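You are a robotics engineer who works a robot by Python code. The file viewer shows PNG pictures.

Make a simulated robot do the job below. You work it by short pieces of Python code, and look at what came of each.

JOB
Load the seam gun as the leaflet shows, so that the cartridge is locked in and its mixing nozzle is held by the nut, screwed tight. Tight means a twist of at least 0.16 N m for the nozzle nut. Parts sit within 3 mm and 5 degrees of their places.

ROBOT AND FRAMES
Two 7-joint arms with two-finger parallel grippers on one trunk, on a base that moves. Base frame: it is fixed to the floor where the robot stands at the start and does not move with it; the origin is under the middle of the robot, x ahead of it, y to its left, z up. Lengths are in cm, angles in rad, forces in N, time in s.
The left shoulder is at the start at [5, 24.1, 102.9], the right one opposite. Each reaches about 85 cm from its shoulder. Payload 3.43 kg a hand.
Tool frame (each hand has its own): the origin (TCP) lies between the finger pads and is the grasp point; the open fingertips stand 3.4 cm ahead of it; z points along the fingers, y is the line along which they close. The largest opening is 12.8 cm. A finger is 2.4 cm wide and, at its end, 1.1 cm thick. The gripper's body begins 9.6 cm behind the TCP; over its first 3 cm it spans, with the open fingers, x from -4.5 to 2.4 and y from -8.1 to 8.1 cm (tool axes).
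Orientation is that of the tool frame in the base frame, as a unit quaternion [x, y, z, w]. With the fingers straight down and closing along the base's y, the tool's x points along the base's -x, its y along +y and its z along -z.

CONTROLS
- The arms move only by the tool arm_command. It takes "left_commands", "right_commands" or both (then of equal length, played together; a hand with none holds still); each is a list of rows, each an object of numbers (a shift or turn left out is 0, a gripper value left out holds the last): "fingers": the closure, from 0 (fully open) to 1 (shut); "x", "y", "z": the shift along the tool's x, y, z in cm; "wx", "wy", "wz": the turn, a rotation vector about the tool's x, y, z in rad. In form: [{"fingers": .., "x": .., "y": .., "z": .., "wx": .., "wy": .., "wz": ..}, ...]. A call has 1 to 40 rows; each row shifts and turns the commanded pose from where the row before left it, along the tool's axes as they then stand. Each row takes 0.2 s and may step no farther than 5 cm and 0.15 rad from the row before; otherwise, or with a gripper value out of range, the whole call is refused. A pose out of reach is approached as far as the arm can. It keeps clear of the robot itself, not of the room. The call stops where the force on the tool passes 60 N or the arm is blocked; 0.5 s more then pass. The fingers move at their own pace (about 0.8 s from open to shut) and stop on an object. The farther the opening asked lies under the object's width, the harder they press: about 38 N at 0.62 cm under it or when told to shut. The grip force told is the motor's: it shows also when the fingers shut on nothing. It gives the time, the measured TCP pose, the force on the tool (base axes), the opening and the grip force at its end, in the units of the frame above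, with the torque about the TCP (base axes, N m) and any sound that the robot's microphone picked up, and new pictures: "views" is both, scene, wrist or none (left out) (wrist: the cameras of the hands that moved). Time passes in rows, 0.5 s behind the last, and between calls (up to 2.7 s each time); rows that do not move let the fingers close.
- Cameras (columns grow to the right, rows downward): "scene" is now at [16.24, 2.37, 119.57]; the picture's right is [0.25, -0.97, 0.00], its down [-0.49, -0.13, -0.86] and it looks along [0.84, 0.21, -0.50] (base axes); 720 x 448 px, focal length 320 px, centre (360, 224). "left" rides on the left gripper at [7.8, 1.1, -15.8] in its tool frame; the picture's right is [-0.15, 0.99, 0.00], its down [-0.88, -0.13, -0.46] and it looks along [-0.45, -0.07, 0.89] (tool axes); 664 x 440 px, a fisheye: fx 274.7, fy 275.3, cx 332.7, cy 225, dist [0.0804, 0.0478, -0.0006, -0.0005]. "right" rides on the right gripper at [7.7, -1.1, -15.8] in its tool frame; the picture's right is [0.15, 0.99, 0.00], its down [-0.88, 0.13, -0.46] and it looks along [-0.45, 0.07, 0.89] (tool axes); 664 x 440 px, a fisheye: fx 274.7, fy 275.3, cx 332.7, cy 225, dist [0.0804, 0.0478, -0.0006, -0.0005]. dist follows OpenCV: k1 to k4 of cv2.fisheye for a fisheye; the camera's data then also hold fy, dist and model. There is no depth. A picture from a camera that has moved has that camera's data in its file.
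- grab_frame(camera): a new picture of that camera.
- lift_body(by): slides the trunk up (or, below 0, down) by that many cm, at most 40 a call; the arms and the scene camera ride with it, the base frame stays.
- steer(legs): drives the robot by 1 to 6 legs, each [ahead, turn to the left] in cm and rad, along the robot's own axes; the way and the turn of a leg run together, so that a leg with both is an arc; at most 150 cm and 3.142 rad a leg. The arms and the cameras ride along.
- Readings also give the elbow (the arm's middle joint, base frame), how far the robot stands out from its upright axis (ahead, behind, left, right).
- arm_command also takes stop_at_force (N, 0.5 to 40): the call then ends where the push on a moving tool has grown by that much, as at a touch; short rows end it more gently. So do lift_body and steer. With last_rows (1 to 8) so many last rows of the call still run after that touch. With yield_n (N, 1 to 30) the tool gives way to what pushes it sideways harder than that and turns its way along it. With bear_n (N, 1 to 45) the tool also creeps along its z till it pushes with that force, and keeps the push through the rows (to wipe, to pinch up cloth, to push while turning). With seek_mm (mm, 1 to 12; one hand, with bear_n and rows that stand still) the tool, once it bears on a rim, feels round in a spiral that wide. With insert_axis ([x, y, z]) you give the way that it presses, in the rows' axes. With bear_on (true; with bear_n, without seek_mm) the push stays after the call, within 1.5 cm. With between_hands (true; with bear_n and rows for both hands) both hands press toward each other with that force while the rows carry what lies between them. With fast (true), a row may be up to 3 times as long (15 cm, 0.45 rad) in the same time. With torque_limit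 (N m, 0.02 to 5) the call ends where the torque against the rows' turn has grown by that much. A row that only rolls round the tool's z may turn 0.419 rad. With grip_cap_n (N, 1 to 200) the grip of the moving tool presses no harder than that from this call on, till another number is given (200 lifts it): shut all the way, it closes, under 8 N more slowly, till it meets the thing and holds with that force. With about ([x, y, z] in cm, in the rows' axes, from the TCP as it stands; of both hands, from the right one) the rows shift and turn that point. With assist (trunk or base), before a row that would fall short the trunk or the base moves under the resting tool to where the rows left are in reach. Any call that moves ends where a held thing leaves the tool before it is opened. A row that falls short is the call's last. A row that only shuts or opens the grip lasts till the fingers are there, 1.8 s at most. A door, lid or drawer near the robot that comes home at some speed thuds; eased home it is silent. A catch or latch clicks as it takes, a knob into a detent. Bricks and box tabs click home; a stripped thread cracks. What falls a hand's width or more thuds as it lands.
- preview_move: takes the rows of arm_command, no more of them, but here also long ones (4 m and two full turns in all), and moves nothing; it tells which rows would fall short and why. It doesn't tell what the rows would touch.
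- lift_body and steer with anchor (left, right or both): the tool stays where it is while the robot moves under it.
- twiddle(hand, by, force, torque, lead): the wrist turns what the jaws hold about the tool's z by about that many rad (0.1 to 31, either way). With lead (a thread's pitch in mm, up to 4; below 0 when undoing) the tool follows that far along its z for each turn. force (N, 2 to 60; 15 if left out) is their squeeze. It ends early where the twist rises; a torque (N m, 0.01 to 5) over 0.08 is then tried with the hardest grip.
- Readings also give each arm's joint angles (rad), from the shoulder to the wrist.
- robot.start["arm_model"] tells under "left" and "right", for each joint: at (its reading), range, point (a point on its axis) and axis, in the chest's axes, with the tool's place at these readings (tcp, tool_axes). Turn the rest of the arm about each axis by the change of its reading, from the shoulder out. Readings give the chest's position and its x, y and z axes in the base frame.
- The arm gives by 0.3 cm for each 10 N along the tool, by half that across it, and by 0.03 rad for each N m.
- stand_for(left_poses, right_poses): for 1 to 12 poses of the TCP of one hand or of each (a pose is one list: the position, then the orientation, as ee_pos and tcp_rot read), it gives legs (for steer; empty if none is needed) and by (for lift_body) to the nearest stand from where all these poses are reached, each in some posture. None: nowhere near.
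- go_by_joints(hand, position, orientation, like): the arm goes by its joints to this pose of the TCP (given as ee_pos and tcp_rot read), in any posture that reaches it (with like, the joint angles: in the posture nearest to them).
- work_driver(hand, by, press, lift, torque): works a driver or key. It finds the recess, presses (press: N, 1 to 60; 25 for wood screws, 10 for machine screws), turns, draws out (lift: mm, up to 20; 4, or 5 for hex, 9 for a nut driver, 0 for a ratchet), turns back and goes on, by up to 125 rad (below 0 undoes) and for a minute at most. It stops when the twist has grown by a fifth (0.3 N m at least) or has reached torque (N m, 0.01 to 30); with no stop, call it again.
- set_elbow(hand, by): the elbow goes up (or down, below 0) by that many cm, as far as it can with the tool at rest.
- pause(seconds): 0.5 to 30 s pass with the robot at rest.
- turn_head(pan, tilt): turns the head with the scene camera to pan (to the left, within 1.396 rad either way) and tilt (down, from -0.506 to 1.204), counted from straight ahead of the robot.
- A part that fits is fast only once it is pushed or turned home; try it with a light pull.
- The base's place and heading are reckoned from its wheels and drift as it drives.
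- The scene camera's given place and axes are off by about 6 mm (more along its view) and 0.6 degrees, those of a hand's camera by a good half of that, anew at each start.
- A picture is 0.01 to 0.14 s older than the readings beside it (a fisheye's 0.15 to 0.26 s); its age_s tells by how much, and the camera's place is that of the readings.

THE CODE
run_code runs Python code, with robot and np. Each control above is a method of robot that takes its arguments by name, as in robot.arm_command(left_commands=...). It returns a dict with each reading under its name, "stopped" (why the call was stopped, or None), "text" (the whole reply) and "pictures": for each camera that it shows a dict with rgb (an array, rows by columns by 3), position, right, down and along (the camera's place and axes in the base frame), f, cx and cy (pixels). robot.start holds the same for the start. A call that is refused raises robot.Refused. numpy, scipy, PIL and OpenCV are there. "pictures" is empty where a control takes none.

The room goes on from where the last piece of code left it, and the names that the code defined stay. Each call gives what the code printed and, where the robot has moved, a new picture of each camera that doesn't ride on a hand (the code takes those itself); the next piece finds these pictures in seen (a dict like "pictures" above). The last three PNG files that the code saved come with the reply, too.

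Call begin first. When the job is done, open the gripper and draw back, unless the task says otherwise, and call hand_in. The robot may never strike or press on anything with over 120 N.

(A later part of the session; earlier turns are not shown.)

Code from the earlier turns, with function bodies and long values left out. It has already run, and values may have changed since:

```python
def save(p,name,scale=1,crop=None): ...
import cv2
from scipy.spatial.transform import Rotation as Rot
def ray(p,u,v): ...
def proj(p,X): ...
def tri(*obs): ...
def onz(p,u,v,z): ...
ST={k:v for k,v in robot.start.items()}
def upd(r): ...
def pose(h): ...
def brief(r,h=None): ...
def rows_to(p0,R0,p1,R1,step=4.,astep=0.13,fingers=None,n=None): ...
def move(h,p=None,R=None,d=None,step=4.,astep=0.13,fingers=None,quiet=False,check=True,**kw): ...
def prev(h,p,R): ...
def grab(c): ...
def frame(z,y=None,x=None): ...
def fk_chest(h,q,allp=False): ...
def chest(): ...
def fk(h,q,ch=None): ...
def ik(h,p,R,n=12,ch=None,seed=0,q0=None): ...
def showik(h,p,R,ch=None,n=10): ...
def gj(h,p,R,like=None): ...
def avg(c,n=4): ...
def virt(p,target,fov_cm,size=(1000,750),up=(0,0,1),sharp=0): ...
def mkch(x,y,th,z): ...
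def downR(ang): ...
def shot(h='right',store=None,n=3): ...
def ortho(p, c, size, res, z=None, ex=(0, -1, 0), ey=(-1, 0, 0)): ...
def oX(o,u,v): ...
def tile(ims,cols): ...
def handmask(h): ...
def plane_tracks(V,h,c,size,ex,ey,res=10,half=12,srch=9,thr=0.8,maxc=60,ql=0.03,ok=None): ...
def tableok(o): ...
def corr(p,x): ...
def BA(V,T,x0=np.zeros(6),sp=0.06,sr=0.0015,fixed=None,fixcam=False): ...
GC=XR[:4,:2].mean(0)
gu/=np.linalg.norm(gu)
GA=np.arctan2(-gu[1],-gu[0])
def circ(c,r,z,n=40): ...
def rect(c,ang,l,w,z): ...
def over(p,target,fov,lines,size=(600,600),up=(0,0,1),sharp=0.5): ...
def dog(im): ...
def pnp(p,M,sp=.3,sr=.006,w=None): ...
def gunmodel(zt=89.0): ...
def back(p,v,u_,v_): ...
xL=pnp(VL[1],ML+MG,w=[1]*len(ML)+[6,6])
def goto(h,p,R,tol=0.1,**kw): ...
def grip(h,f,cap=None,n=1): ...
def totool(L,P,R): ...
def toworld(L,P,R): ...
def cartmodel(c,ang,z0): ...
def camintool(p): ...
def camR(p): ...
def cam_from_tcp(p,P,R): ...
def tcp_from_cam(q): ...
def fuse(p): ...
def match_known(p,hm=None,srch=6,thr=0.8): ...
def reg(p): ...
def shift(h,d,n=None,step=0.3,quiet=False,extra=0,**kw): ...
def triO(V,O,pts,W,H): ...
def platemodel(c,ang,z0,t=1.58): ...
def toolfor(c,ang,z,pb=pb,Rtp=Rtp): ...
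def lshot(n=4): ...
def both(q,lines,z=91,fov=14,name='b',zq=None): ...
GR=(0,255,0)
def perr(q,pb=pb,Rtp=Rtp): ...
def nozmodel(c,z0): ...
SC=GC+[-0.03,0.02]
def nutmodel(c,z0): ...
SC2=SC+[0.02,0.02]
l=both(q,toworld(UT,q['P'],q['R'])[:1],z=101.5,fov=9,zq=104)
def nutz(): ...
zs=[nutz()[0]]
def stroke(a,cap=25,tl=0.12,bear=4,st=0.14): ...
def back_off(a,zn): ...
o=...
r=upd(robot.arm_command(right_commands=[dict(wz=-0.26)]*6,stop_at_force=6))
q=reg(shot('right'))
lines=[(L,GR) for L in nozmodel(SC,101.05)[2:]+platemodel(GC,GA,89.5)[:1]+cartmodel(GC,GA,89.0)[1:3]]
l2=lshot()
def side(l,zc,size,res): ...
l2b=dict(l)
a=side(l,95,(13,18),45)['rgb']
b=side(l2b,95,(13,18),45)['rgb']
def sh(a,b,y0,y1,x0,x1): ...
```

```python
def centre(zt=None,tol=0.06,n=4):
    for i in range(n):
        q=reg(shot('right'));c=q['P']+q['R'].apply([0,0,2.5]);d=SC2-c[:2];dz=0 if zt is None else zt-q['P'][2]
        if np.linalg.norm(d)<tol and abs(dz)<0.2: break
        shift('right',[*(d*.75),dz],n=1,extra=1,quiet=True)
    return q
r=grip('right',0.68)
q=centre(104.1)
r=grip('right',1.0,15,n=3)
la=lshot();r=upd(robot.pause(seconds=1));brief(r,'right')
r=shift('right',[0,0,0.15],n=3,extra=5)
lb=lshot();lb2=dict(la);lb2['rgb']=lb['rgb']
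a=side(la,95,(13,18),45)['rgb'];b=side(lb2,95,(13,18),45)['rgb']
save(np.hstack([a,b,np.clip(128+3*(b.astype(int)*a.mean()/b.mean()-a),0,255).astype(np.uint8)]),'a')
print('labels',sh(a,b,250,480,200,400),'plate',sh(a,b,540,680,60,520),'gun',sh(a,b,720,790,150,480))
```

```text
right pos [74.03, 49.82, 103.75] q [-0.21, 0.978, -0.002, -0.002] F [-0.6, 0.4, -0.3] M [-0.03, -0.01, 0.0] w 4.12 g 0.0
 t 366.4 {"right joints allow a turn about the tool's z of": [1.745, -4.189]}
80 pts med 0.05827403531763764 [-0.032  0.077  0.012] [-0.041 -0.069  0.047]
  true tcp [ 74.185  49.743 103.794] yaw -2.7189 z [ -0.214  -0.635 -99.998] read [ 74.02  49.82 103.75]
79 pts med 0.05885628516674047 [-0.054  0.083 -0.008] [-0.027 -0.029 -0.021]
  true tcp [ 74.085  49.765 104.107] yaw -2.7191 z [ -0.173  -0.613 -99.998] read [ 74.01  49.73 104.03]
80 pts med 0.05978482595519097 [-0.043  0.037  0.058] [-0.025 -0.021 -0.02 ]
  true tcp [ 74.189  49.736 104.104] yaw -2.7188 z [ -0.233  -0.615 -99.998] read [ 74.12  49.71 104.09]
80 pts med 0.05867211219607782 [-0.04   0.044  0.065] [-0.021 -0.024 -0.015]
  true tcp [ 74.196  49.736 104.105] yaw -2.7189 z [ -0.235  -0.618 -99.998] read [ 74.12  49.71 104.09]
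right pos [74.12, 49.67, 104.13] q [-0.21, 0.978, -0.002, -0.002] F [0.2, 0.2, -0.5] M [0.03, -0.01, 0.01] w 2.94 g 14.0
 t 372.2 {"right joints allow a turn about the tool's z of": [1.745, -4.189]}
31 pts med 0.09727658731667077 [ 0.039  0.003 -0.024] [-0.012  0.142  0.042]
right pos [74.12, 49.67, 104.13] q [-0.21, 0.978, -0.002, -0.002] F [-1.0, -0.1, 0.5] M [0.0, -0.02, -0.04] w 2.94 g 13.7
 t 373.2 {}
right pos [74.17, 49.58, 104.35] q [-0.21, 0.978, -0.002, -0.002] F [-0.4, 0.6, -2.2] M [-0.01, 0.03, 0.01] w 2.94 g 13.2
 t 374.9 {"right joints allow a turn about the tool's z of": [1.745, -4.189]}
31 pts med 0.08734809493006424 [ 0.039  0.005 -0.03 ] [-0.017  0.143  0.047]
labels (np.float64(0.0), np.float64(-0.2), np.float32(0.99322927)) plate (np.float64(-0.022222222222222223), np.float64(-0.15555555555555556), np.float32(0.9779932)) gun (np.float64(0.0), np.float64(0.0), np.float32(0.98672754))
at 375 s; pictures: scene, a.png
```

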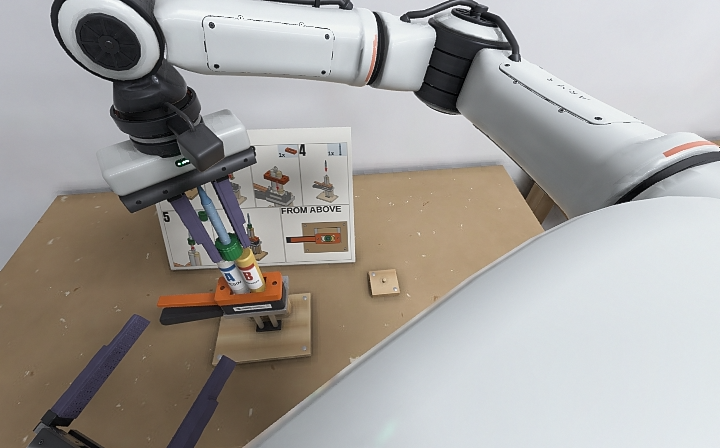

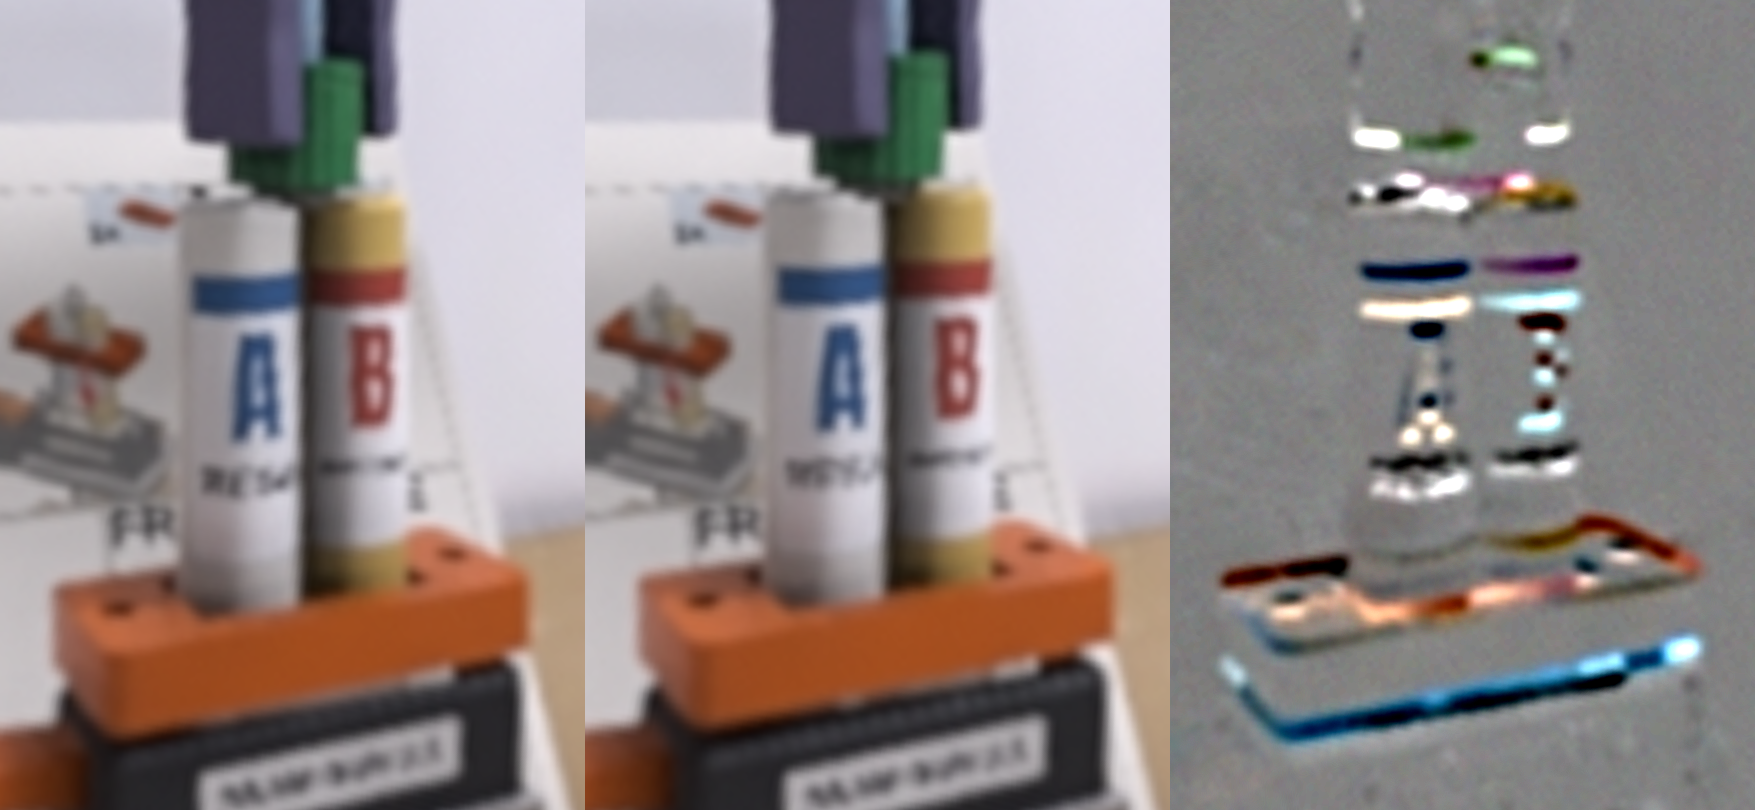

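```python
r=shift('right',[0,0,-0.4],step=0.05,stop_at_force=2.5)
r=grip('right',0.62)
gn=np.array([gu[1],-gu[0],0]);t=np.radians(25)
Rp=frame(gn*np.cos(t)+[0,0,-np.sin(t)],x=[0,0,1])
G3=np.r_[GC,0]
Pa=G3-11*gn+[0,0,96];Pb=G3-2.57*gn+[0,0,95]
prev('left',Pa,Rp);print(ST['left_joint angles'],ST['left_elbow'])
showik('left',Pb,Rp,n=8)
```

```text
right pos [74.05, 49.63, 104.12] q [-0.21, 0.978, -0.002, -0.002] F [0.2, 1.1, 0.2] M [0.03, 0.0, 0.0] w 2.94 g 13.6
 t 376.6 {'stopped': "stopped in row 6 (right hand): the force on the tool changed by as much as was asked; the commanded pose now lies on the row's line, as far along as the tool got", "right joints allow a turn about the tool's z of": [1.745, -4.189], 'stopped in row 6 (right hand)': "the force on the tool changed by as much as was asked; the commanded pose now lies on the row's line, as far along as the tool got"}
right pos [74.06, 49.63, 104.11] q [-0.21, 0.978, -0.002, -0.002] F [-0.2, -1.0, -0.1] M [-0.02, -0.02, -0.02] w 4.82 g 0.0
 t 377.4 {"right joints allow a turn about the tool's z of": [1.745, -4.189]}
every row is in reach
[0.031, 0.925, -0.855, 2.03, 0.267, 0.4, -2.815] [16.58, 82.93, 102.5]
   left margin 0.33 [ 0.78  0.45 -1.51  2.19 -0.22 -1.23 -1.92] elbow [ 39.  80. 102.]
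   left margin 0.11 [-0.28 -0.25 -0.57  2.19 -0.15 -0.93  2.89] elbow [23. 50. 93.]
   left margin 0.00 [ 0.26  0.29 -1.04  2.18  2.86  1.1   0.68] elbow [30. 71. 93.]
at 377 s; pictures: scene
```

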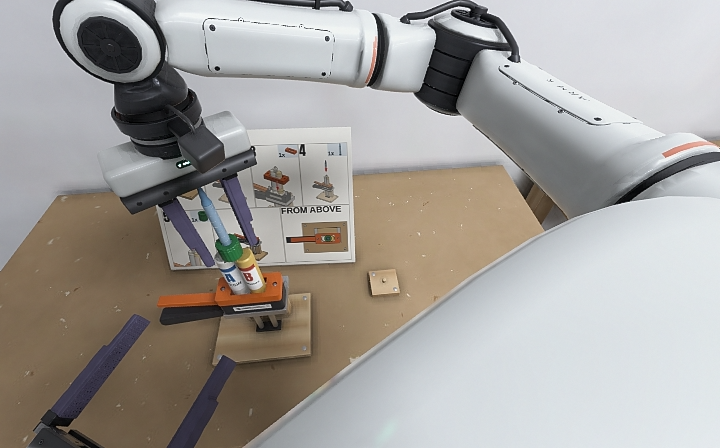

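```python
r=upd(robot.arm_command(right_commands=[dict(wz=-0.26)]*4,stop_at_force=6));brief(r,'right')
gn2=Rot.from_euler('z',-0.2).apply(gn)
Rp=frame(gn2*np.cos(t)+[0,0,-np.sin(t)],x=[0,0,1])
Pa=G3-10*gn2+[0,0,95.5];Pb=G3-2.57*gn2+[0,0,95]
prev('left',Pa,Rp)
r=move('left',Pa,Rp,step=1.5,astep=0.07,fingers=0.47);print(r['left_joint angles'],r['left_elbow'])
l3=lshot();save(l3,'a',2)
```

```text
right pos [74.07, 49.56, 104.08] q [-0.671, 0.742, -0.002, -0.001] F [-0.4, 0.4, -0.5] M [-0.01, 0.0, 0.01] w 4.82 g 0.1
 t 378.6 {"right joints allow a turn about the tool's z of": [2.793, -3.142]}
every row is in reach
left pos [64.59, 52.66, 95.65] q [0.832, -0.13, 0.532, 0.083] F [-0.1, -0.8, 0.3] M [0.01, -0.01, 0.03] w 6.79 g 0.1
 t 380.9 {"left joints allow a turn about the tool's z of": [2.094, -1.745]}
[0.115, 0.6, -0.894, 2.41, 0.019, -0.899, -2.653] [22.26, 77.12, 96.2]
15 pts med 0.4320843681016982 [0.033 0.004 0.02 ] [0.057 0.233 0.031]
at 381 s; pictures: scene, a.png
```

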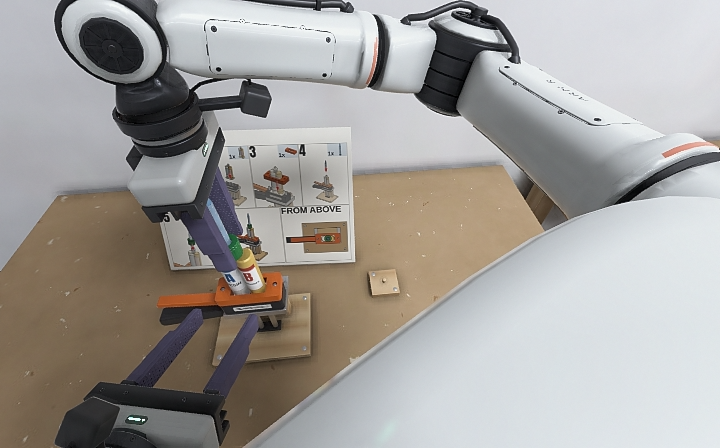

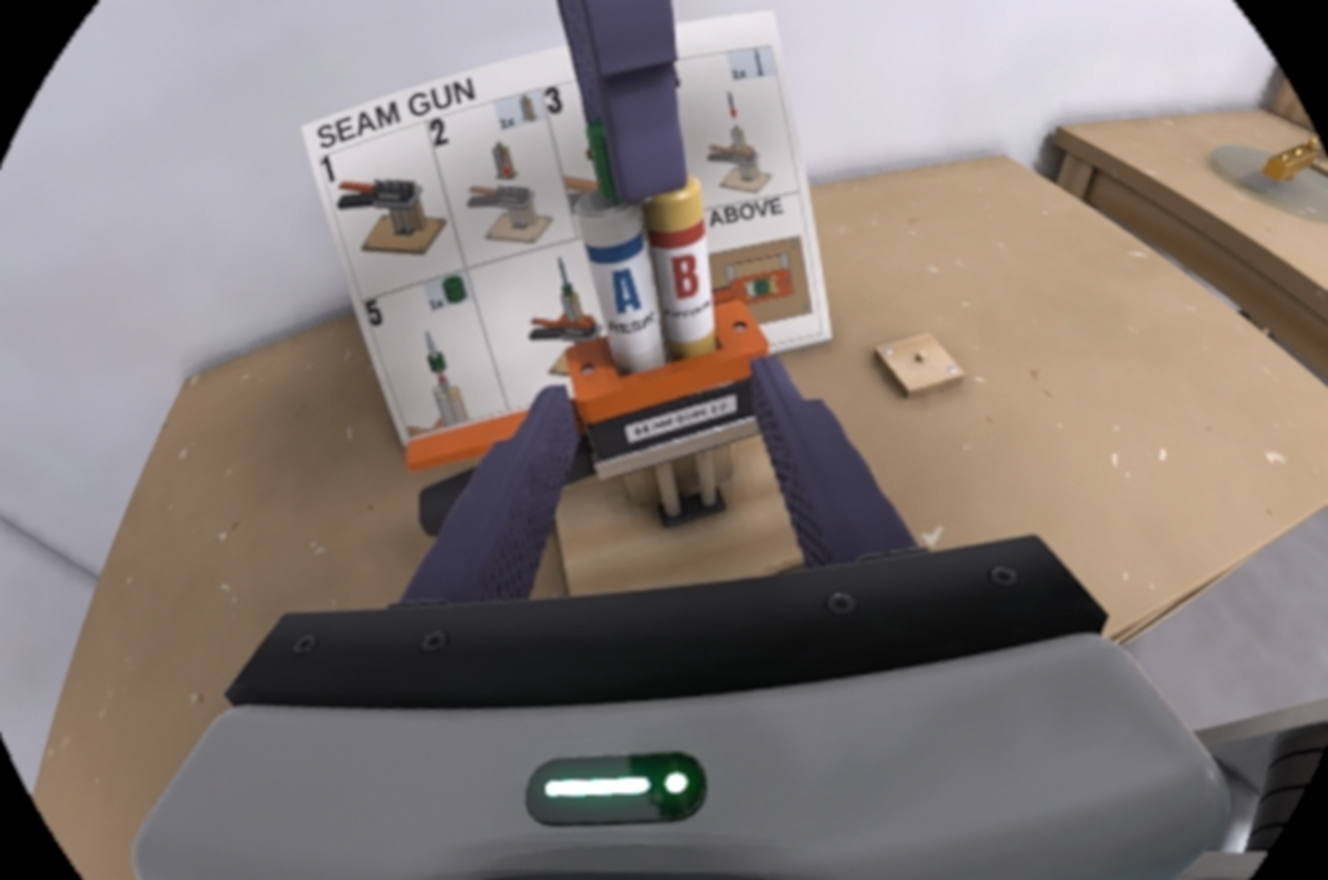

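```python
prev('left',Pb,Rp)
r=move('left',Pb,Rp,step=0.5,stop_at_force=3)
r=goto('left',Pb,Rp,tol=0.15)
l3=avg('left');l3=corr(l3,xL);q=reg(shot('right'))
save(np.hstack([over(l3,[*GC,93],16,[],(800,800))['rgb'],over(q,[*GC,93],16,[],(800,800),up=-q['down'])['rgb']]),'a')
```

```text
every row is in reach
left pos [71.8, 50.43, 94.73] q [0.833, -0.13, 0.531, 0.083] F [-0.2, -0.2, -0.7] M [-0.01, -0.01, -0.02] w 6.79 g 0.1
 t 384.4 {"left joints allow a turn about the tool's z of": [2.269, -1.222]}
left pos [71.73, 50.4, 95.01] q [0.832, -0.13, 0.532, 0.083] F [0.6, -0.4, -0.5] M [-0.01, 0.02, -0.01] w 6.79 g 0.1
 t 385.9 {"left joints allow a turn about the tool's z of": [2.269, -1.222]}
108 pts med 0.0508411688087591 [ 0.005 -0.019 -0.057] [-0.034 -0.071  0.021]
  true tcp [ 74.106  49.542 104.078] yaw -1.6763 z [  0.02   -0.474 -99.999] read [ 74.04  49.54 104.06]
at 386 s; pictures: scene, a.png
```

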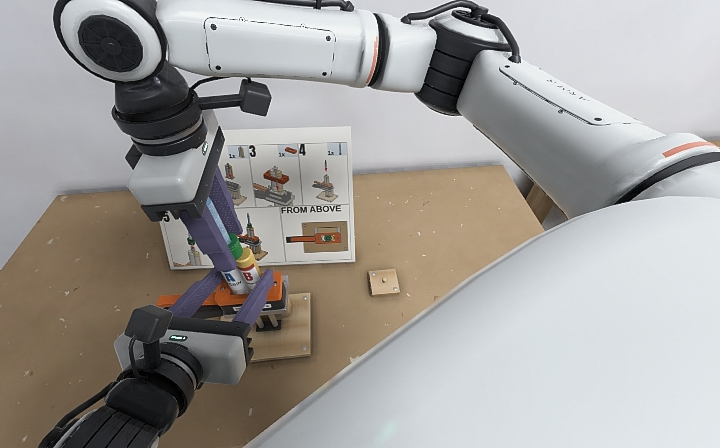

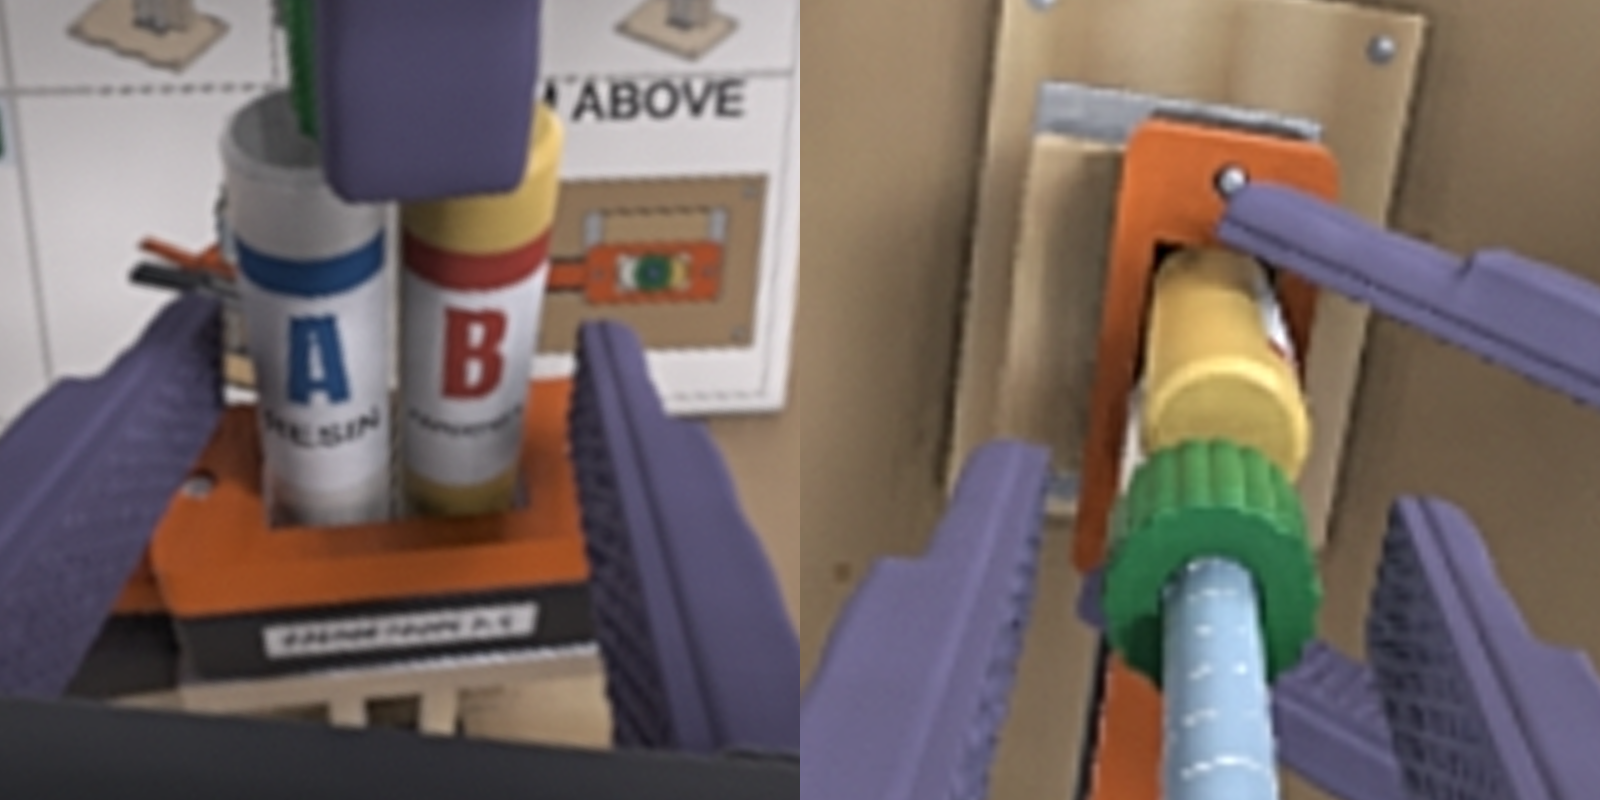

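```python
r=shift('left',[0,0,-2.2],step=0.08,stop_at_force=14)
r=upd(robot.pause(seconds=1));brief(r,'left')
```

```text
left pos [71.83, 50.36, 93.49] q [0.83, -0.13, 0.536, 0.083] F [0.3, 0.8, 8.7] M [-0.07, -0.22, 0.02] w 6.78 g 0.0
 t 392.2 {"left joints allow a turn about the tool's z of": [2.269, -1.222], 'heard': 'snap'}
left pos [71.83, 50.36, 93.48] q [0.829, -0.13, 0.537, 0.083] F [-0.2, 0.8, 8.9] M [-0.1, -0.21, 0.0] w 6.78 g 0.1
 t 393.2 {}
at 393 s; pictures: scene
```

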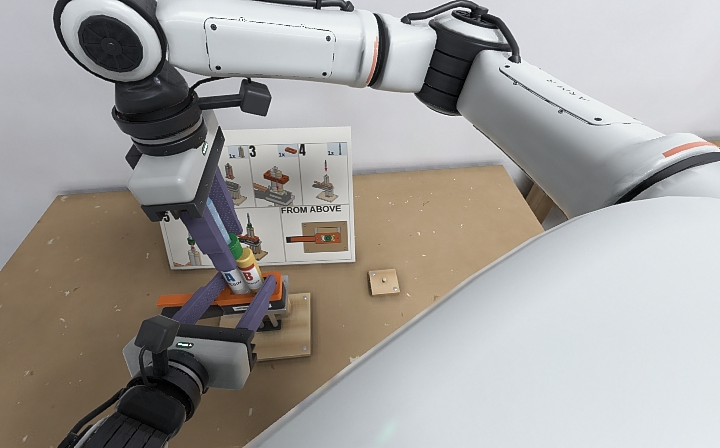

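```python
r=shift('left',[0,0,-0.08],n=1,extra=3)
r=grip('right',0.70)
q=centre(104.1)
r=upd(robot.twiddle(hand='right',by=6.5,force=12,torque=0.08,lead=2.0));brief(r);print(r['text'][-700:])
```

```text
left pos [71.79, 50.36, 93.47] q [0.828, -0.13, 0.539, 0.084] F [0.7, 1.1, 10.2] M [-0.08, -0.23, 0.03] w 6.78 g 0.1
 t 394.1 {"left joints allow a turn about the tool's z of": [2.269, -1.222]}
right pos [74.0, 49.63, 104.05] q [-0.669, 0.743, -0.003, -0.002] F [0.4, 0.4, -0.6] M [-0.04, 0.02, 0.02] w 3.82 g 0.1
 t 395.4 {"right joints allow a turn about the tool's z of": [2.793, -3.142]}
110 pts med 0.05026221794014418 [-0.029 -0.015 -0.038] [-0.107 -0.127  0.032]
  true tcp [ 74.081  49.574 104.116] yaw -1.6765 z [  0.275  -0.433 -99.999] read [ 74.01  49.63 104.07]
110 pts med 0.0461131394946932 [-0.03  -0.019 -0.034] [-0.109 -0.123  0.031]
  true tcp [ 74.08   49.573 104.11 ] yaw -1.6764 z [  0.267  -0.432 -99.999] read [ 74.01  49.63 104.07]
108 pts med 0.048743330252079886 [ 0.002 -0.118  0.033] [-0.059 -0.078  0.023]
  true tcp [ 74.186  49.736 104.157] yaw -1.6759 z [  0.2    -0.414 -99.999] read [ 74.14  49.76 104.23]
110 pts med 0.05337140069358525 [ 0.026 -0.037 -0.011] [-0.084 -0.069 -0.014]
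  true tcp [ 74.165  49.615 104.02 ] yaw -1.6766 z [  0.17   -0.46  -99.999] read [ 74.13  49.7  104.1 ]
left pos [71.78, 50.36, 93.47] q [0.828, -0.13, 0.539, 0.084] F [0.0, 1.8, 10.7] M [-0.06, -0.25, 0.01] w 6.78 g 0.1
right pos [74.2, 49.7, 103.95] q [0.069, 0.998, -0.001, 0.0] F [-1.0, -0.6, 0.6] M [-0.06, -0.01, -0.04] w 4.55 g 0.1
 t 413.4 {'stopped': 'the twist at the wrist rose to the torque asked for', 'fingers rolled': 1.449, 'strokes': 3}
[74.2, 49.7, 103.95]
right_tcp_rot: [0.069, 0.998, -0.001, 0.0]
right_wrist_force: [-1.0, -0.6, 0.6]
right_mean force: [0.05, 0.11, -0.23]
right_moment: [-0.06, -0.01, -0.04]
right_width: 4.55
right_grasp_force: 0.1
right_joint angles: [1.496, 0.38, -1.304, 1.665, 1.524, -1.817, 1.841]
right_elbow: [76.22, 20.5, 120.65]
trunk travel left (down, up): [-39.3, 0.8]
robot x, y, heading: [30.72, 36.59, 0.435]
stands out: [50.5, 28.0, 42.8, 40.2]
chest position: [30.56, 36.69, 122.27]
chest axes: [[0.9064, 0.4224, 0.0007], [-0.4224, 0.9064, -0.0002], [-0.0007, -0.0001, 1.0]]
head pan, tilt: [-0.648, 0.85]
fingers rolled: 1.449
strokes: 3
stopped: the twist at the wrist rose to the torque asked for
at 413 s; pictures: scene
```

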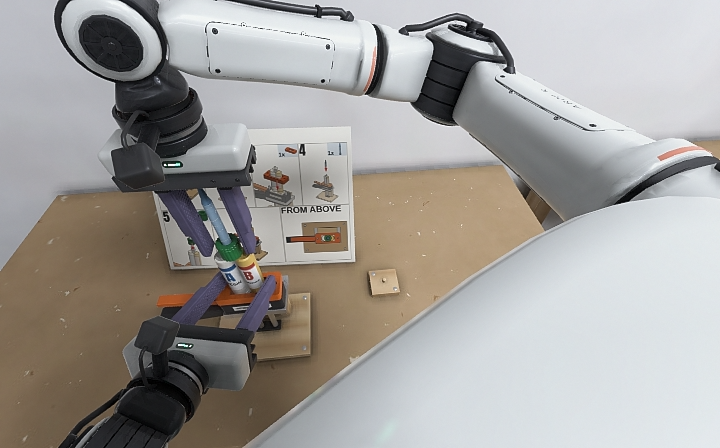

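```python
r=grip('right',0.70)
q=centre(104.0)
def mz(n=4):
    v=[];F=[];H=[]
    for i in range(n):
        r=upd(robot.pause(seconds=0.5));v.append(r['right_moment']);F.append(r['right_wrist_force'])
        if r.get('heard'):H.append(r['heard'])
    return np.mean(v,0),np.mean(F,0),H
def yaw(): X=pose('right')[1].as_matrix();return np.arctan2(X[1,0],X[0,0])
m0,F0,_=mz(10);print('free',m0,F0)
r=grip('right',1.0,35,n=3)
print('gripped',mz(),yaw())
log=[]
for k in range(12):
    r=upd(robot.arm_command(right_commands=[dict(wz=0.02)]*2+[dict(x=0.)]*2,torque_limit=0.2))
    m,F,H=mz();log.append((yaw(),m[2]-m0[2]));print(k,'yaw %.3f'%yaw(),'M',m,'F',F,r['stopped'],r.get('heard'),H)
    if abs(m[2]-m0[2])>0.19 or r['stopped'] or r.get('heard') or np.abs(F).max()>5: break
```

```text
right pos [74.29, 49.7, 104.07] q [0.069, 0.998, -0.001, 0.0] F [0.5, 0.2, -0.1] M [-0.06, 0.01, 0.03] w 3.88 g 0.0
 t 414.1 {"right joints allow a turn about the tool's z of": [1.047, -4.712]}
59 pts med 0.1876540525086057 [-0.006  0.04   0.02 ] [ 0.058 -0.022  0.015]
  true tcp [ 74.243  49.664 104.079] yaw 3.0040 z [   0.076   -0.267 -100.   ] read [ 74.24  49.68 104.11]
59 pts med 0.20628474651677206 [ 0.026  0.112 -0.033] [ 0.032 -0.007  0.011]
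  true tcp [ 74.167  49.687 103.967] yaw 3.0041 z [   0.048   -0.268 -100.   ] read [ 74.06  49.66 103.92]
free [-0.002 -0.003  0.009] [ 0.1   0.34 -0.06]
right pos [74.1, 49.64, 103.87] q [0.069, 0.998, -0.001, 0.001] F [-0.3, 0.6, 0.1] M [0.02, -0.04, -0.01] w 2.9 g 38.0
 t 422.0 {"right joints allow a turn about the tool's z of": [1.047, -4.712]}
gripped (array([ 0.007, -0.015, -0.005]), array([ 0.175,  0.525, -0.025]), []) 3.0035377754933026
0 yaw 2.969 M [-0.018  0.09  -0.003] F [-0.575 -0.2   -0.05 ] None None []
1 yaw 2.959 M [ 0.     0.    -0.003] F [-0.35  -0.1   -0.025] stopped in row 3 (right hand): the torque grew by the amount asked; the commanded pose is now the measured one None []
at 431 s; pictures: scene
```

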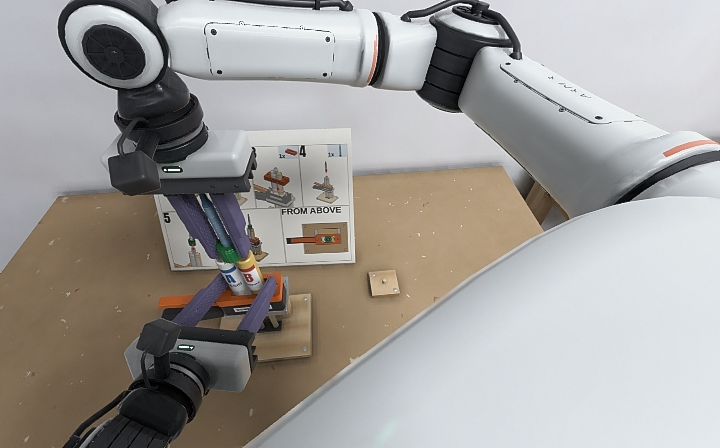

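```python
for k in range(25):
    r=upd(robot.arm_command(right_commands=[dict(wz=0.002)]+[dict(x=0.)]*2))
    m,F,H=mz(4);log.append((yaw(),m[2]-m0[2]));print(k,'yaw %.3f'%yaw(),'M',m,'F',F,r['stopped'],r.get('heard'),H,r['right_joint angles'][6])
    if abs(m[2]-m0[2])>0.2 or r['stopped'] or r.get('heard') or H or np.abs(F).max()>4: break
```

```text
0 yaw 2.959 M [-0.007  0.005  0.015] F [-0.075 -0.175  0.025] None None [] 1.892
1 yaw 2.959 M [-0.007 -0.018  0.013] F [-0.25   0.325 -0.05 ] None None [] 1.892
2 yaw 2.951 M [0.003 0.005 0.025] F [-0.2  -0.45 -0.2 ] None None [] 1.899
3 yaw 2.951 M [0.01  0.    0.052] F [0.025 0.175 0.05 ] None None [] 1.901
4 yaw 2.951 M [0.003 0.015 0.02 ] F [-0.45  -0.175 -0.025] None None [] 1.901
5 yaw 2.951 M [0.005 0.007 0.028] F [ 0.1   -0.525  0.15 ] None None [] 1.901
6 yaw 2.951 M [ 0.02  -0.007  0.028] F [-0.05  -0.175  0.05 ] None None [] 1.901
7 yaw 2.949 M [ 0.007 -0.01   0.2  ] F [ 0.175  0.05  -0.325] None None [] 1.904
8 yaw 2.947 M [ 0.018 -0.04   0.168] F [ 0.075 -0.475  0.05 ] None None [] 1.904
9 yaw 2.945 M [0.033 0.095 0.158] F [-0.85   0.375  0.05 ] None None [] 1.901
10 yaw 2.945 M [0.012 0.048 0.22 ] F [-0.4   -0.2   -0.075] None None [] 1.899
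at 460 s; pictures: scene
```

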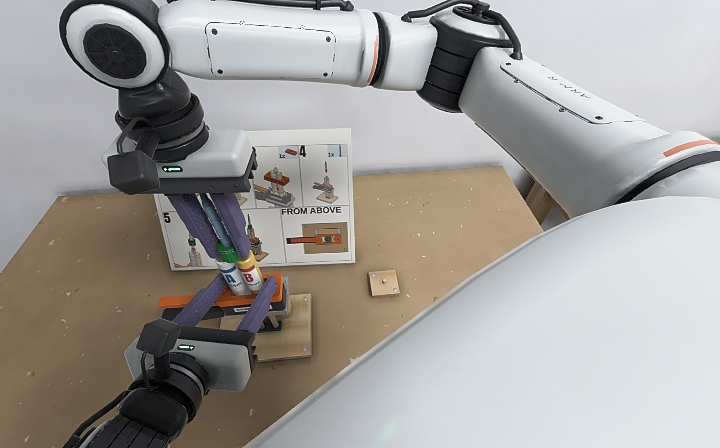

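```python
print('now',mz(10),yaw())
for k in range(25):
    r=upd(robot.arm_command(right_commands=[dict(wz=0.0015)]+[dict(x=0.)]*2))
    m,F,H=mz(6);log.append((yaw(),m[2]-m0[2]));print(k,'yaw %.3f'%yaw(),'M',m,'F',F,r['stopped'],r.get('heard'),H,r['right_joint angles'][6])
    if abs(m[2]-m0[2])>0.235 or r['stopped'] or r.get('heard') or H or np.abs(F).max()>4: break
print('hold',mz(12),yaw())
```

```text
now (array([-0.007, -0.005,  0.218]), array([-0.03, -0.18,  0.03]), []) 2.9452408200143956
0 yaw 2.945 M [0.007 0.002 0.218] F [-0.217 -0.167  0.1  ] None None [] 1.902
1 yaw 2.945 M [ 0.008 -0.013  0.202] F [-0.2   -0.183  0.033] None None [] 1.902
2 yaw 2.943 M [ 0.012 -0.01   0.237] F [-0.033 -0.05   0.517] None None [] 1.906
3 yaw 2.943 M [ 0.    -0.013  0.23 ] F [-0.15   0.233 -0.117] None None [] 1.906
4 yaw 2.943 M [ 0.002 -0.002  0.227] F [-0.2   -0.017 -0.017] None None [] 1.906
5 yaw 2.933 M [ 0.005 -0.042  0.243] F [-0.1   -0.483  2.317] None None [] 1.916
6 yaw 2.933 M [ 0.008 -0.038  0.228] F [-0.283 -0.183  2.317] None None [] 1.918
7 yaw 2.931 M [ 0.008 -0.02   0.215] F [-0.25 -0.15  2.65] None None [] 1.918
8 yaw 2.931 M [-0.002 -0.002  0.207] F [-0.267 -0.417  2.9  ] None None [] 1.918
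9 yaw 2.931 M [-0.002 -0.022  0.193] F [-0.433  0.017  2.433] None None [] 1.918
10 yaw 2.929 M [0.022 0.105 0.258] F [-1.4    0.35   0.067] None None [] 1.916
hold (array([0.019, 0.105, 0.248]), array([-1.042,  0.042,  0.183]), []) 2.9291084219392407
at 512 s; pictures: scene
```

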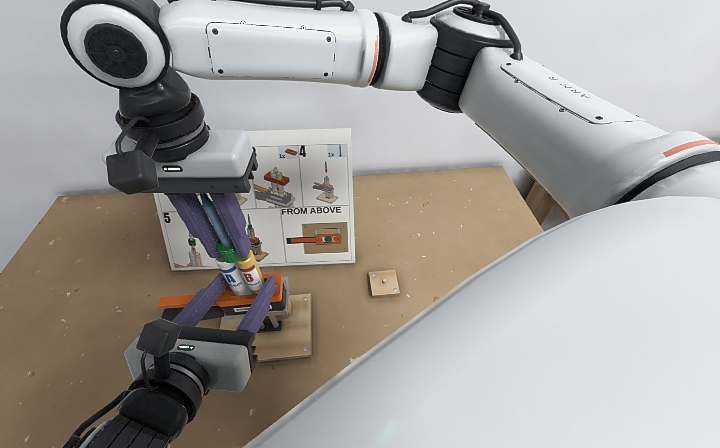

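```python
for k in range(8):
    r=upd(robot.arm_command(right_commands=[dict(wz=0.002)]+[dict(x=0.)]*2))
    m,F,H=mz(6);log.append((yaw(),m[2]-m0[2]));print(k,'yaw %.3f'%yaw(),'M',m,'F',F,r['stopped'],r.get('heard'),H,r['right_joint angles'][6])
    if abs(m[2]-m0[2])>0.265 or r['stopped'] or r.get('heard') or H or np.abs(F).max()>4: break
print('hold',mz(12),yaw())
r=grip('right',0.55,n=2)
print('open',mz(8))
l4=corr(avg('left'),xL);q=reg(shot('right'));brief(ST,'left') if False else print(ST['left_wrist_force'])
save(np.hstack([over(l4,[*GC,98],14,[],(800,900))['rgb'],over(q,[*GC,100],12,[(L,GR) for L in nozmodel(SC,101.05)[2:]],(700,900),up=-q['down'])['rgb']]),'a')
```

```text
0 yaw 2.929 M [0.013 0.023 0.238] F [-0.333 -0.317  0.167] None None [] 1.918
1 yaw 2.929 M [0.015 0.033 0.205] F [-0.517  0.1   -0.033] None None [] 1.92
2 yaw 2.919 M [ 0.008 -0.032  0.26 ] F [ 0.15   0.183 -0.133] None None [] 1.93
3 yaw 2.919 M [ 0.003 -0.018  0.258] F [ 0.233 -0.467  0.033] None None [] 1.93
4 yaw 2.919 M [-0.105 -0.015  0.217] F [-0.433 -1.517  2.533] None None [] 1.93
5 yaw 2.919 M [0.022 0.078 0.263] F [-1.267 -0.483  2.533] None None [] 1.929
6 yaw 2.917 M [0.035 0.017 0.25 ] F [-0.583 -0.133  2.533] None None [] 1.93
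7 yaw 2.917 M [ 0.052 -0.002  0.247] F [-0.317  0.117  2.65 ] None None [] 1.932
hold (array([ 0.036, -0.001,  0.225]), array([-0.475, -0.283,  2.458]), []) 2.9171850748733252
right pos [74.25, 49.72, 103.91] q [0.115, 0.993, -0.001, 0.0] F [-0.6, -0.1, -0.4] M [0.01, -0.01, -0.01] w 5.79 g 0.0
 t 549.1 {"right joints allow a turn about the tool's z of": [1.047, -4.887]}
open (array([ 0.001,  0.001, -0.007]), array([ 0.238,  0.112, -0.15 ]), [])
64 pts med 0.1803336267170721 [ 0.014  0.036 -0.009] [ 0.032 -0.071  0.193]
  true tcp [ 74.205  49.654 103.838] yaw 2.9067 z [  -0.173   -0.136 -100.   ] read [ 74.25  49.72 103.91]
[-0.4, 0.2, 1.2]
at 554 s; pictures: scene, a.png
```

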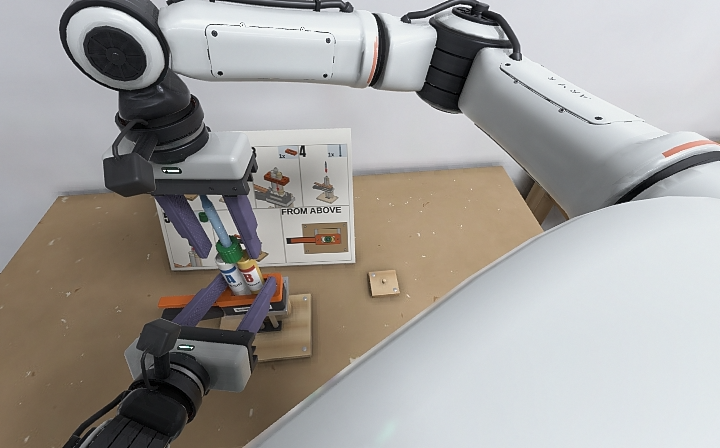

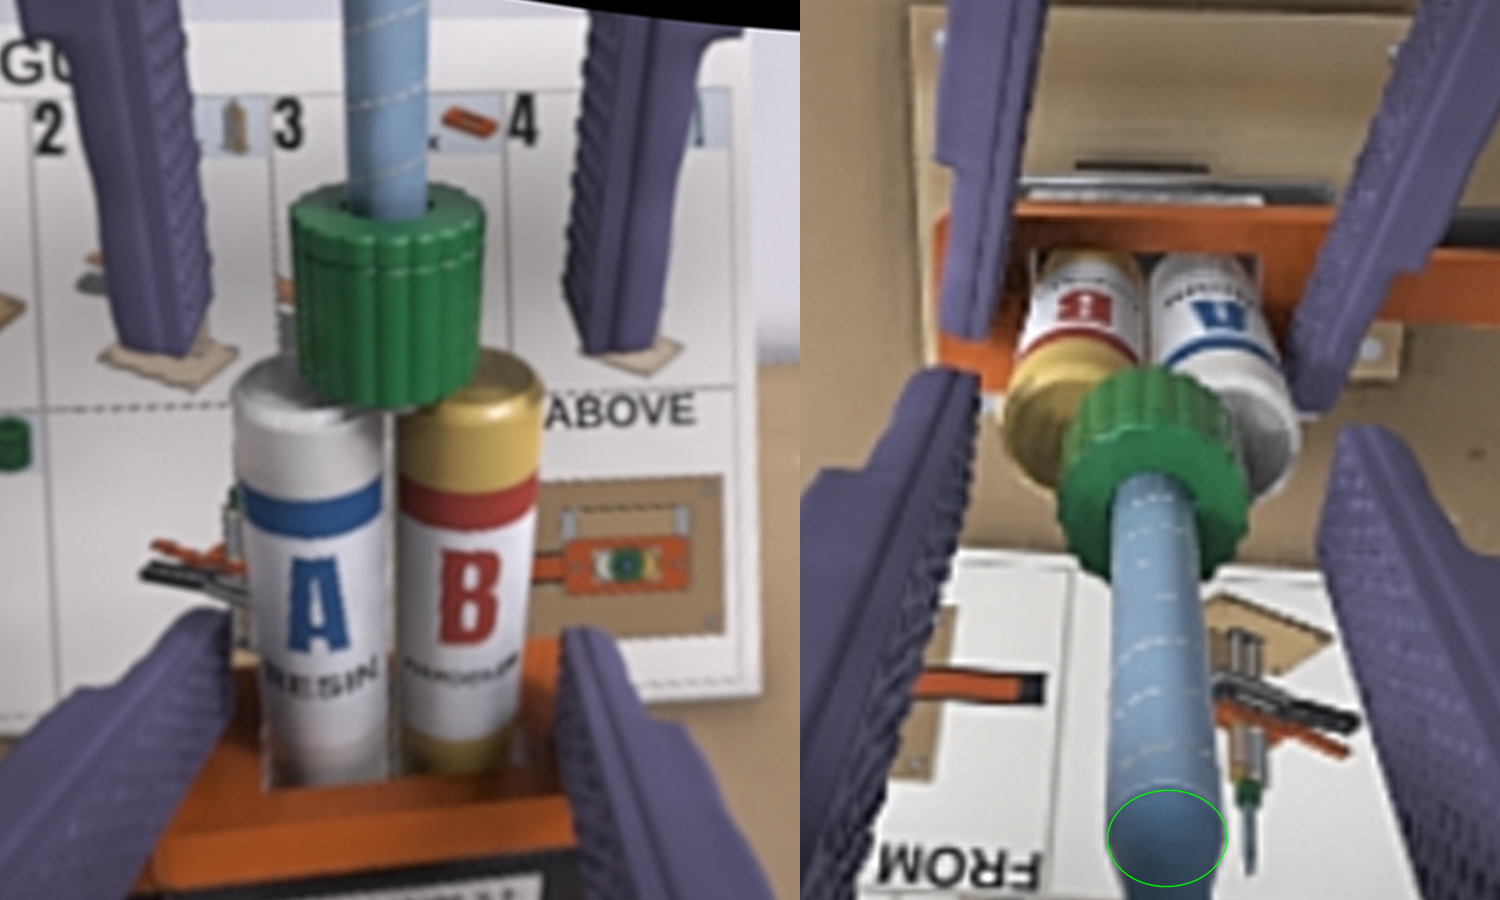

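```python
r=shift('left',[0,0,1.2],step=0.4)
r=grip('right',0.70)
q=centre(None,tol=0.07,n=3)
r=grip('right',1.0,12,n=3)
print(mz(4))
la=corr(avg('left'),xL)
for k in range(6):
    r=shift('right',[0,0,0.05],n=1,extra=4)
    if r['right_wrist_force'][2]<-3.5 or r.get('heard'): break
print('pull',mz(3))
lb2=dict(la);lb2['rgb']=avg('left')['rgb']
a=side(la,95,(13,18),45)['rgb'];b=side(lb2,95,(13,18),45)['rgb']
save(np.hstack([a,b,np.clip(128+3*(b.astype(int)*a.mean()/b.mean()-a),0,255).astype(np.uint8)]),'a')
print('labels',sh(a,b,250,480,200,400),'plate',sh(a,b,600,720,200,400))
r=grip('right',0.4,n=2)
```

```text
left pos [71.74, 50.46, 94.66] q [0.828, -0.13, 0.539, 0.084] F [0.0, 1.0, 0.2] M [-0.02, -0.01, 0.0] w 6.79 g 0.1
 t 554.6 {"left joints allow a turn about the tool's z of": [2.269, -1.222]}
right pos [74.25, 49.72, 103.91] q [0.115, 0.993, -0.001, 0.0] F [0.8, -0.1, -0.7] M [0.02, 0.02, -0.04] w 3.8 g 0.1
 t 555.4 {"right joints allow a turn about the tool's z of": [1.047, -4.887]}
57 pts med 0.20003087865055136 [ 0.01   0.027 -0.012] [ 0.028 -0.062  0.183]
  true tcp [ 74.202  49.655 103.836] yaw 2.9069 z [  -0.166   -0.128 -100.   ] read [ 74.25  49.72 103.91]
right pos [74.25, 49.72, 103.91] q [0.115, 0.993, -0.001, 0.0] F [0.2, 0.0, -0.4] M [-0.02, -0.03, 0.03] w 2.95 g 11.3
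 t 557.5 {"right joints allow a turn about the tool's z of": [1.047, -4.887]}
(array([-0.005,  0.005,  0.028]), array([-0.1  ,  0.425, -0.25 ]), [])
right pos [74.25, 49.72, 103.91] q [0.115, 0.993, -0.001, 0.0] F [-0.3, -1.4, -0.5] M [0.0, 0.04, -0.01] w 2.95 g 10.5
 t 560.6 {"right joints allow a turn about the tool's z of": [1.047, -4.887]}
right pos [74.26, 49.71, 103.93] q [0.115, 0.993, -0.002, -0.001] F [-0.9, 0.0, 0.8] M [0.0, 0.0, -0.01] w 2.95 g 10.8
 t 561.7 {"right joints allow a turn about the tool's z of": [1.047, -4.887]}
right pos [74.26, 49.71, 103.94] q [0.115, 0.993, -0.002, -0.001] F [0.0, -0.5, -2.8] M [0.01, 0.03, 0.01] w 2.95 g 10.5
 t 563.3 {"right joints allow a turn about the tool's z of": [1.047, -4.887]}
right pos [74.14, 49.76, 104.16] q [0.115, 0.993, -0.002, 0.0] F [0.6, -0.2, -0.8] M [0.01, -0.06, -0.02] w 2.95 g 10.7
 t 564.4 {"right joints allow a turn about the tool's z of": [1.047, -4.887], 'heard': 'pop'}
pull (array([-0.033, -0.077, -0.007]), array([ 0.467, -0.433, -0.933]), [])
labels (np.float64(0.0), np.float64(-0.24444444444444444), np.float32(0.99582314)) plate (np.float64(0.022222222222222223), np.float64(-0.24444444444444444), np.float32(0.9949269))
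right pos [74.12, 49.78, 104.11] q [0.116, 0.993, -0.002, 0.001] F [0.5, 0.4, -0.3] M [-0.01, -0.03, -0.01] w 7.71 g 0.0
 t 567.7 {"right joints allow a turn about the tool's z of": [1.047, -4.887]}
at 568 s; pictures: scene, a.png
```

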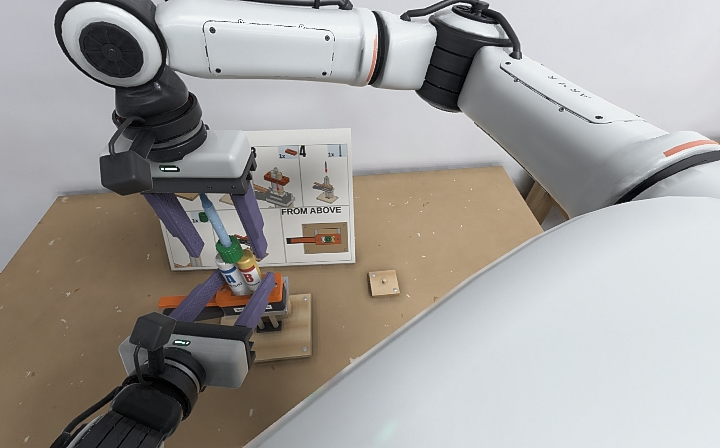

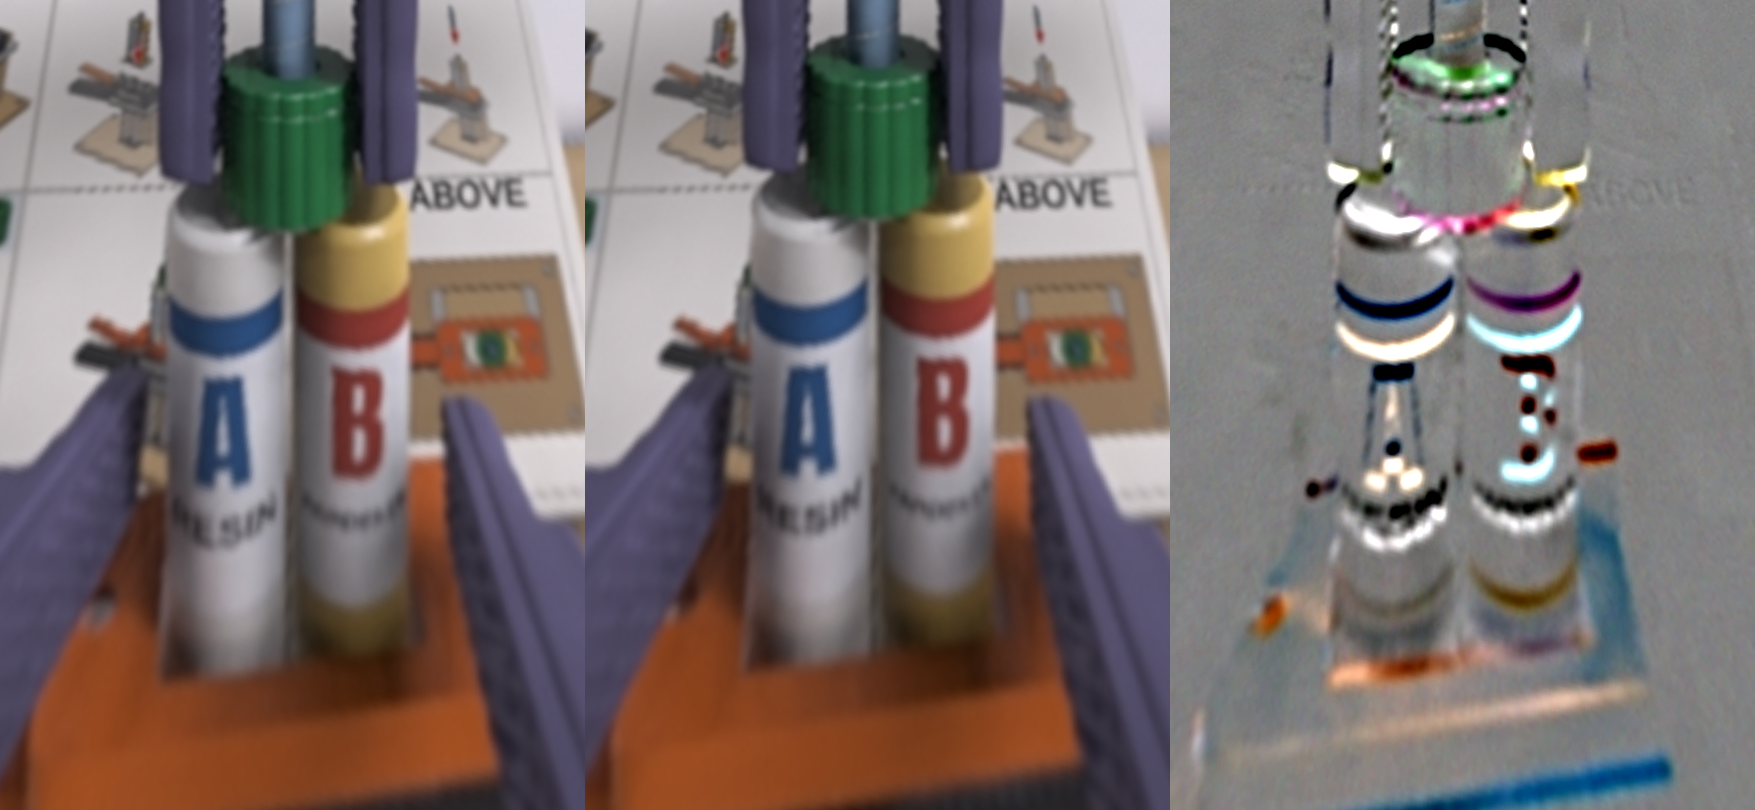

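```python
lb3=dict(la);lb3['rgb']=avg('left')['rgb'];b=side(lb3,95,(13,18),45)['rgb']
print('after release: labels',sh(a,b,250,480,200,400),'plate',sh(a,b,640,760,200,400))
r=shift('left',[0,0,-1.75],step=0.07,stop_at_force=15)
r=upd(robot.pause(seconds=1));brief(r,'left')
```

```text
after release: labels (np.float64(0.022222222222222223), np.float64(-0.022222222222222223), np.float32(0.9953353)) plate (np.float64(0.022222222222222223), np.float64(0.044444444444444446), np.float32(0.99592096))
left pos [71.88, 50.33, 93.43] q [0.825, -0.13, 0.543, 0.087] F [-0.2, 0.9, 7.2] M [-0.09, -0.16, -0.01] w 6.79 g 0.1
 t 572.8 {"left joints allow a turn about the tool's z of": [2.269, -1.222], 'heard': 'snap'}
left pos [71.89, 50.35, 93.43] q [0.824, -0.13, 0.545, 0.087] F [0.7, -0.8, 8.2] M [-0.08, -0.18, 0.02] w 6.79 g 0.2
 t 573.8 {}
at 574 s; pictures: scene
```

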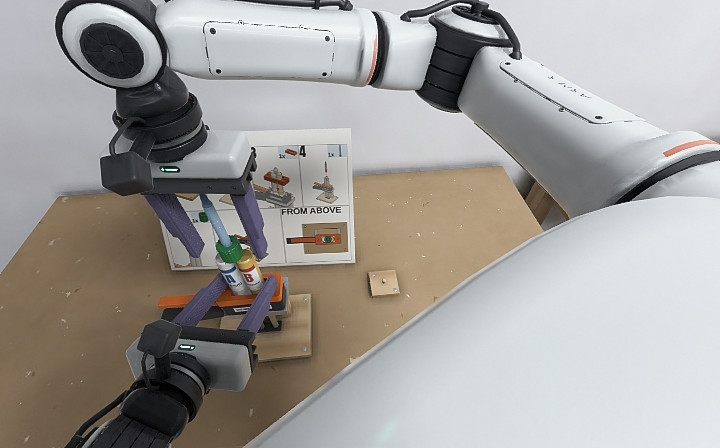

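```python
r=shift('left',[0,0,-0.5],step=0.05,stop_at_force=10,extra=3)
r=upd(robot.pause(seconds=1));brief(r,'left')
r=grip('right',0.0)
P,R=pose('right');prev('right',P+[0,0,14],R)
r=shift('right',[0,0,14],step=0.7,stop_at_force=4)
```

```text
left pos [71.83, 50.21, 93.35] q [0.82, -0.13, 0.55, 0.088] F [0.2, -1.0, 13.7] M [-0.18, -0.32, 0.01] w 6.79 g 0.0
 t 576.6 {"left joints allow a turn about the tool's z of": [2.269, -1.222]}
left pos [71.83, 50.21, 93.35] q [0.82, -0.13, 0.55, 0.088] F [1.2, -0.3, 13.1] M [-0.21, -0.31, -0.02] w 6.79 g 0.1
 t 577.6 {}
right pos [74.17, 49.82, 104.05] q [0.116, 0.993, 0.0, -0.001] F [0.2, -0.4, 0.0] M [0.0, 0.02, -0.02] w 12.81 g 0.1
 t 578.6 {"right joints allow a turn about the tool's z of": [1.047, -4.887]}
every row is in reach
right pos [74.13, 49.66, 118.17] q [0.116, 0.993, 0.0, -0.001] F [0.5, -0.3, -1.3] M [0.0, -0.03, 0.01] w 12.81 g 0.2
 t 585.3 {"right joints allow a turn about the tool's z of": [1.222, -4.887]}
at 585 s; pictures: scene
```

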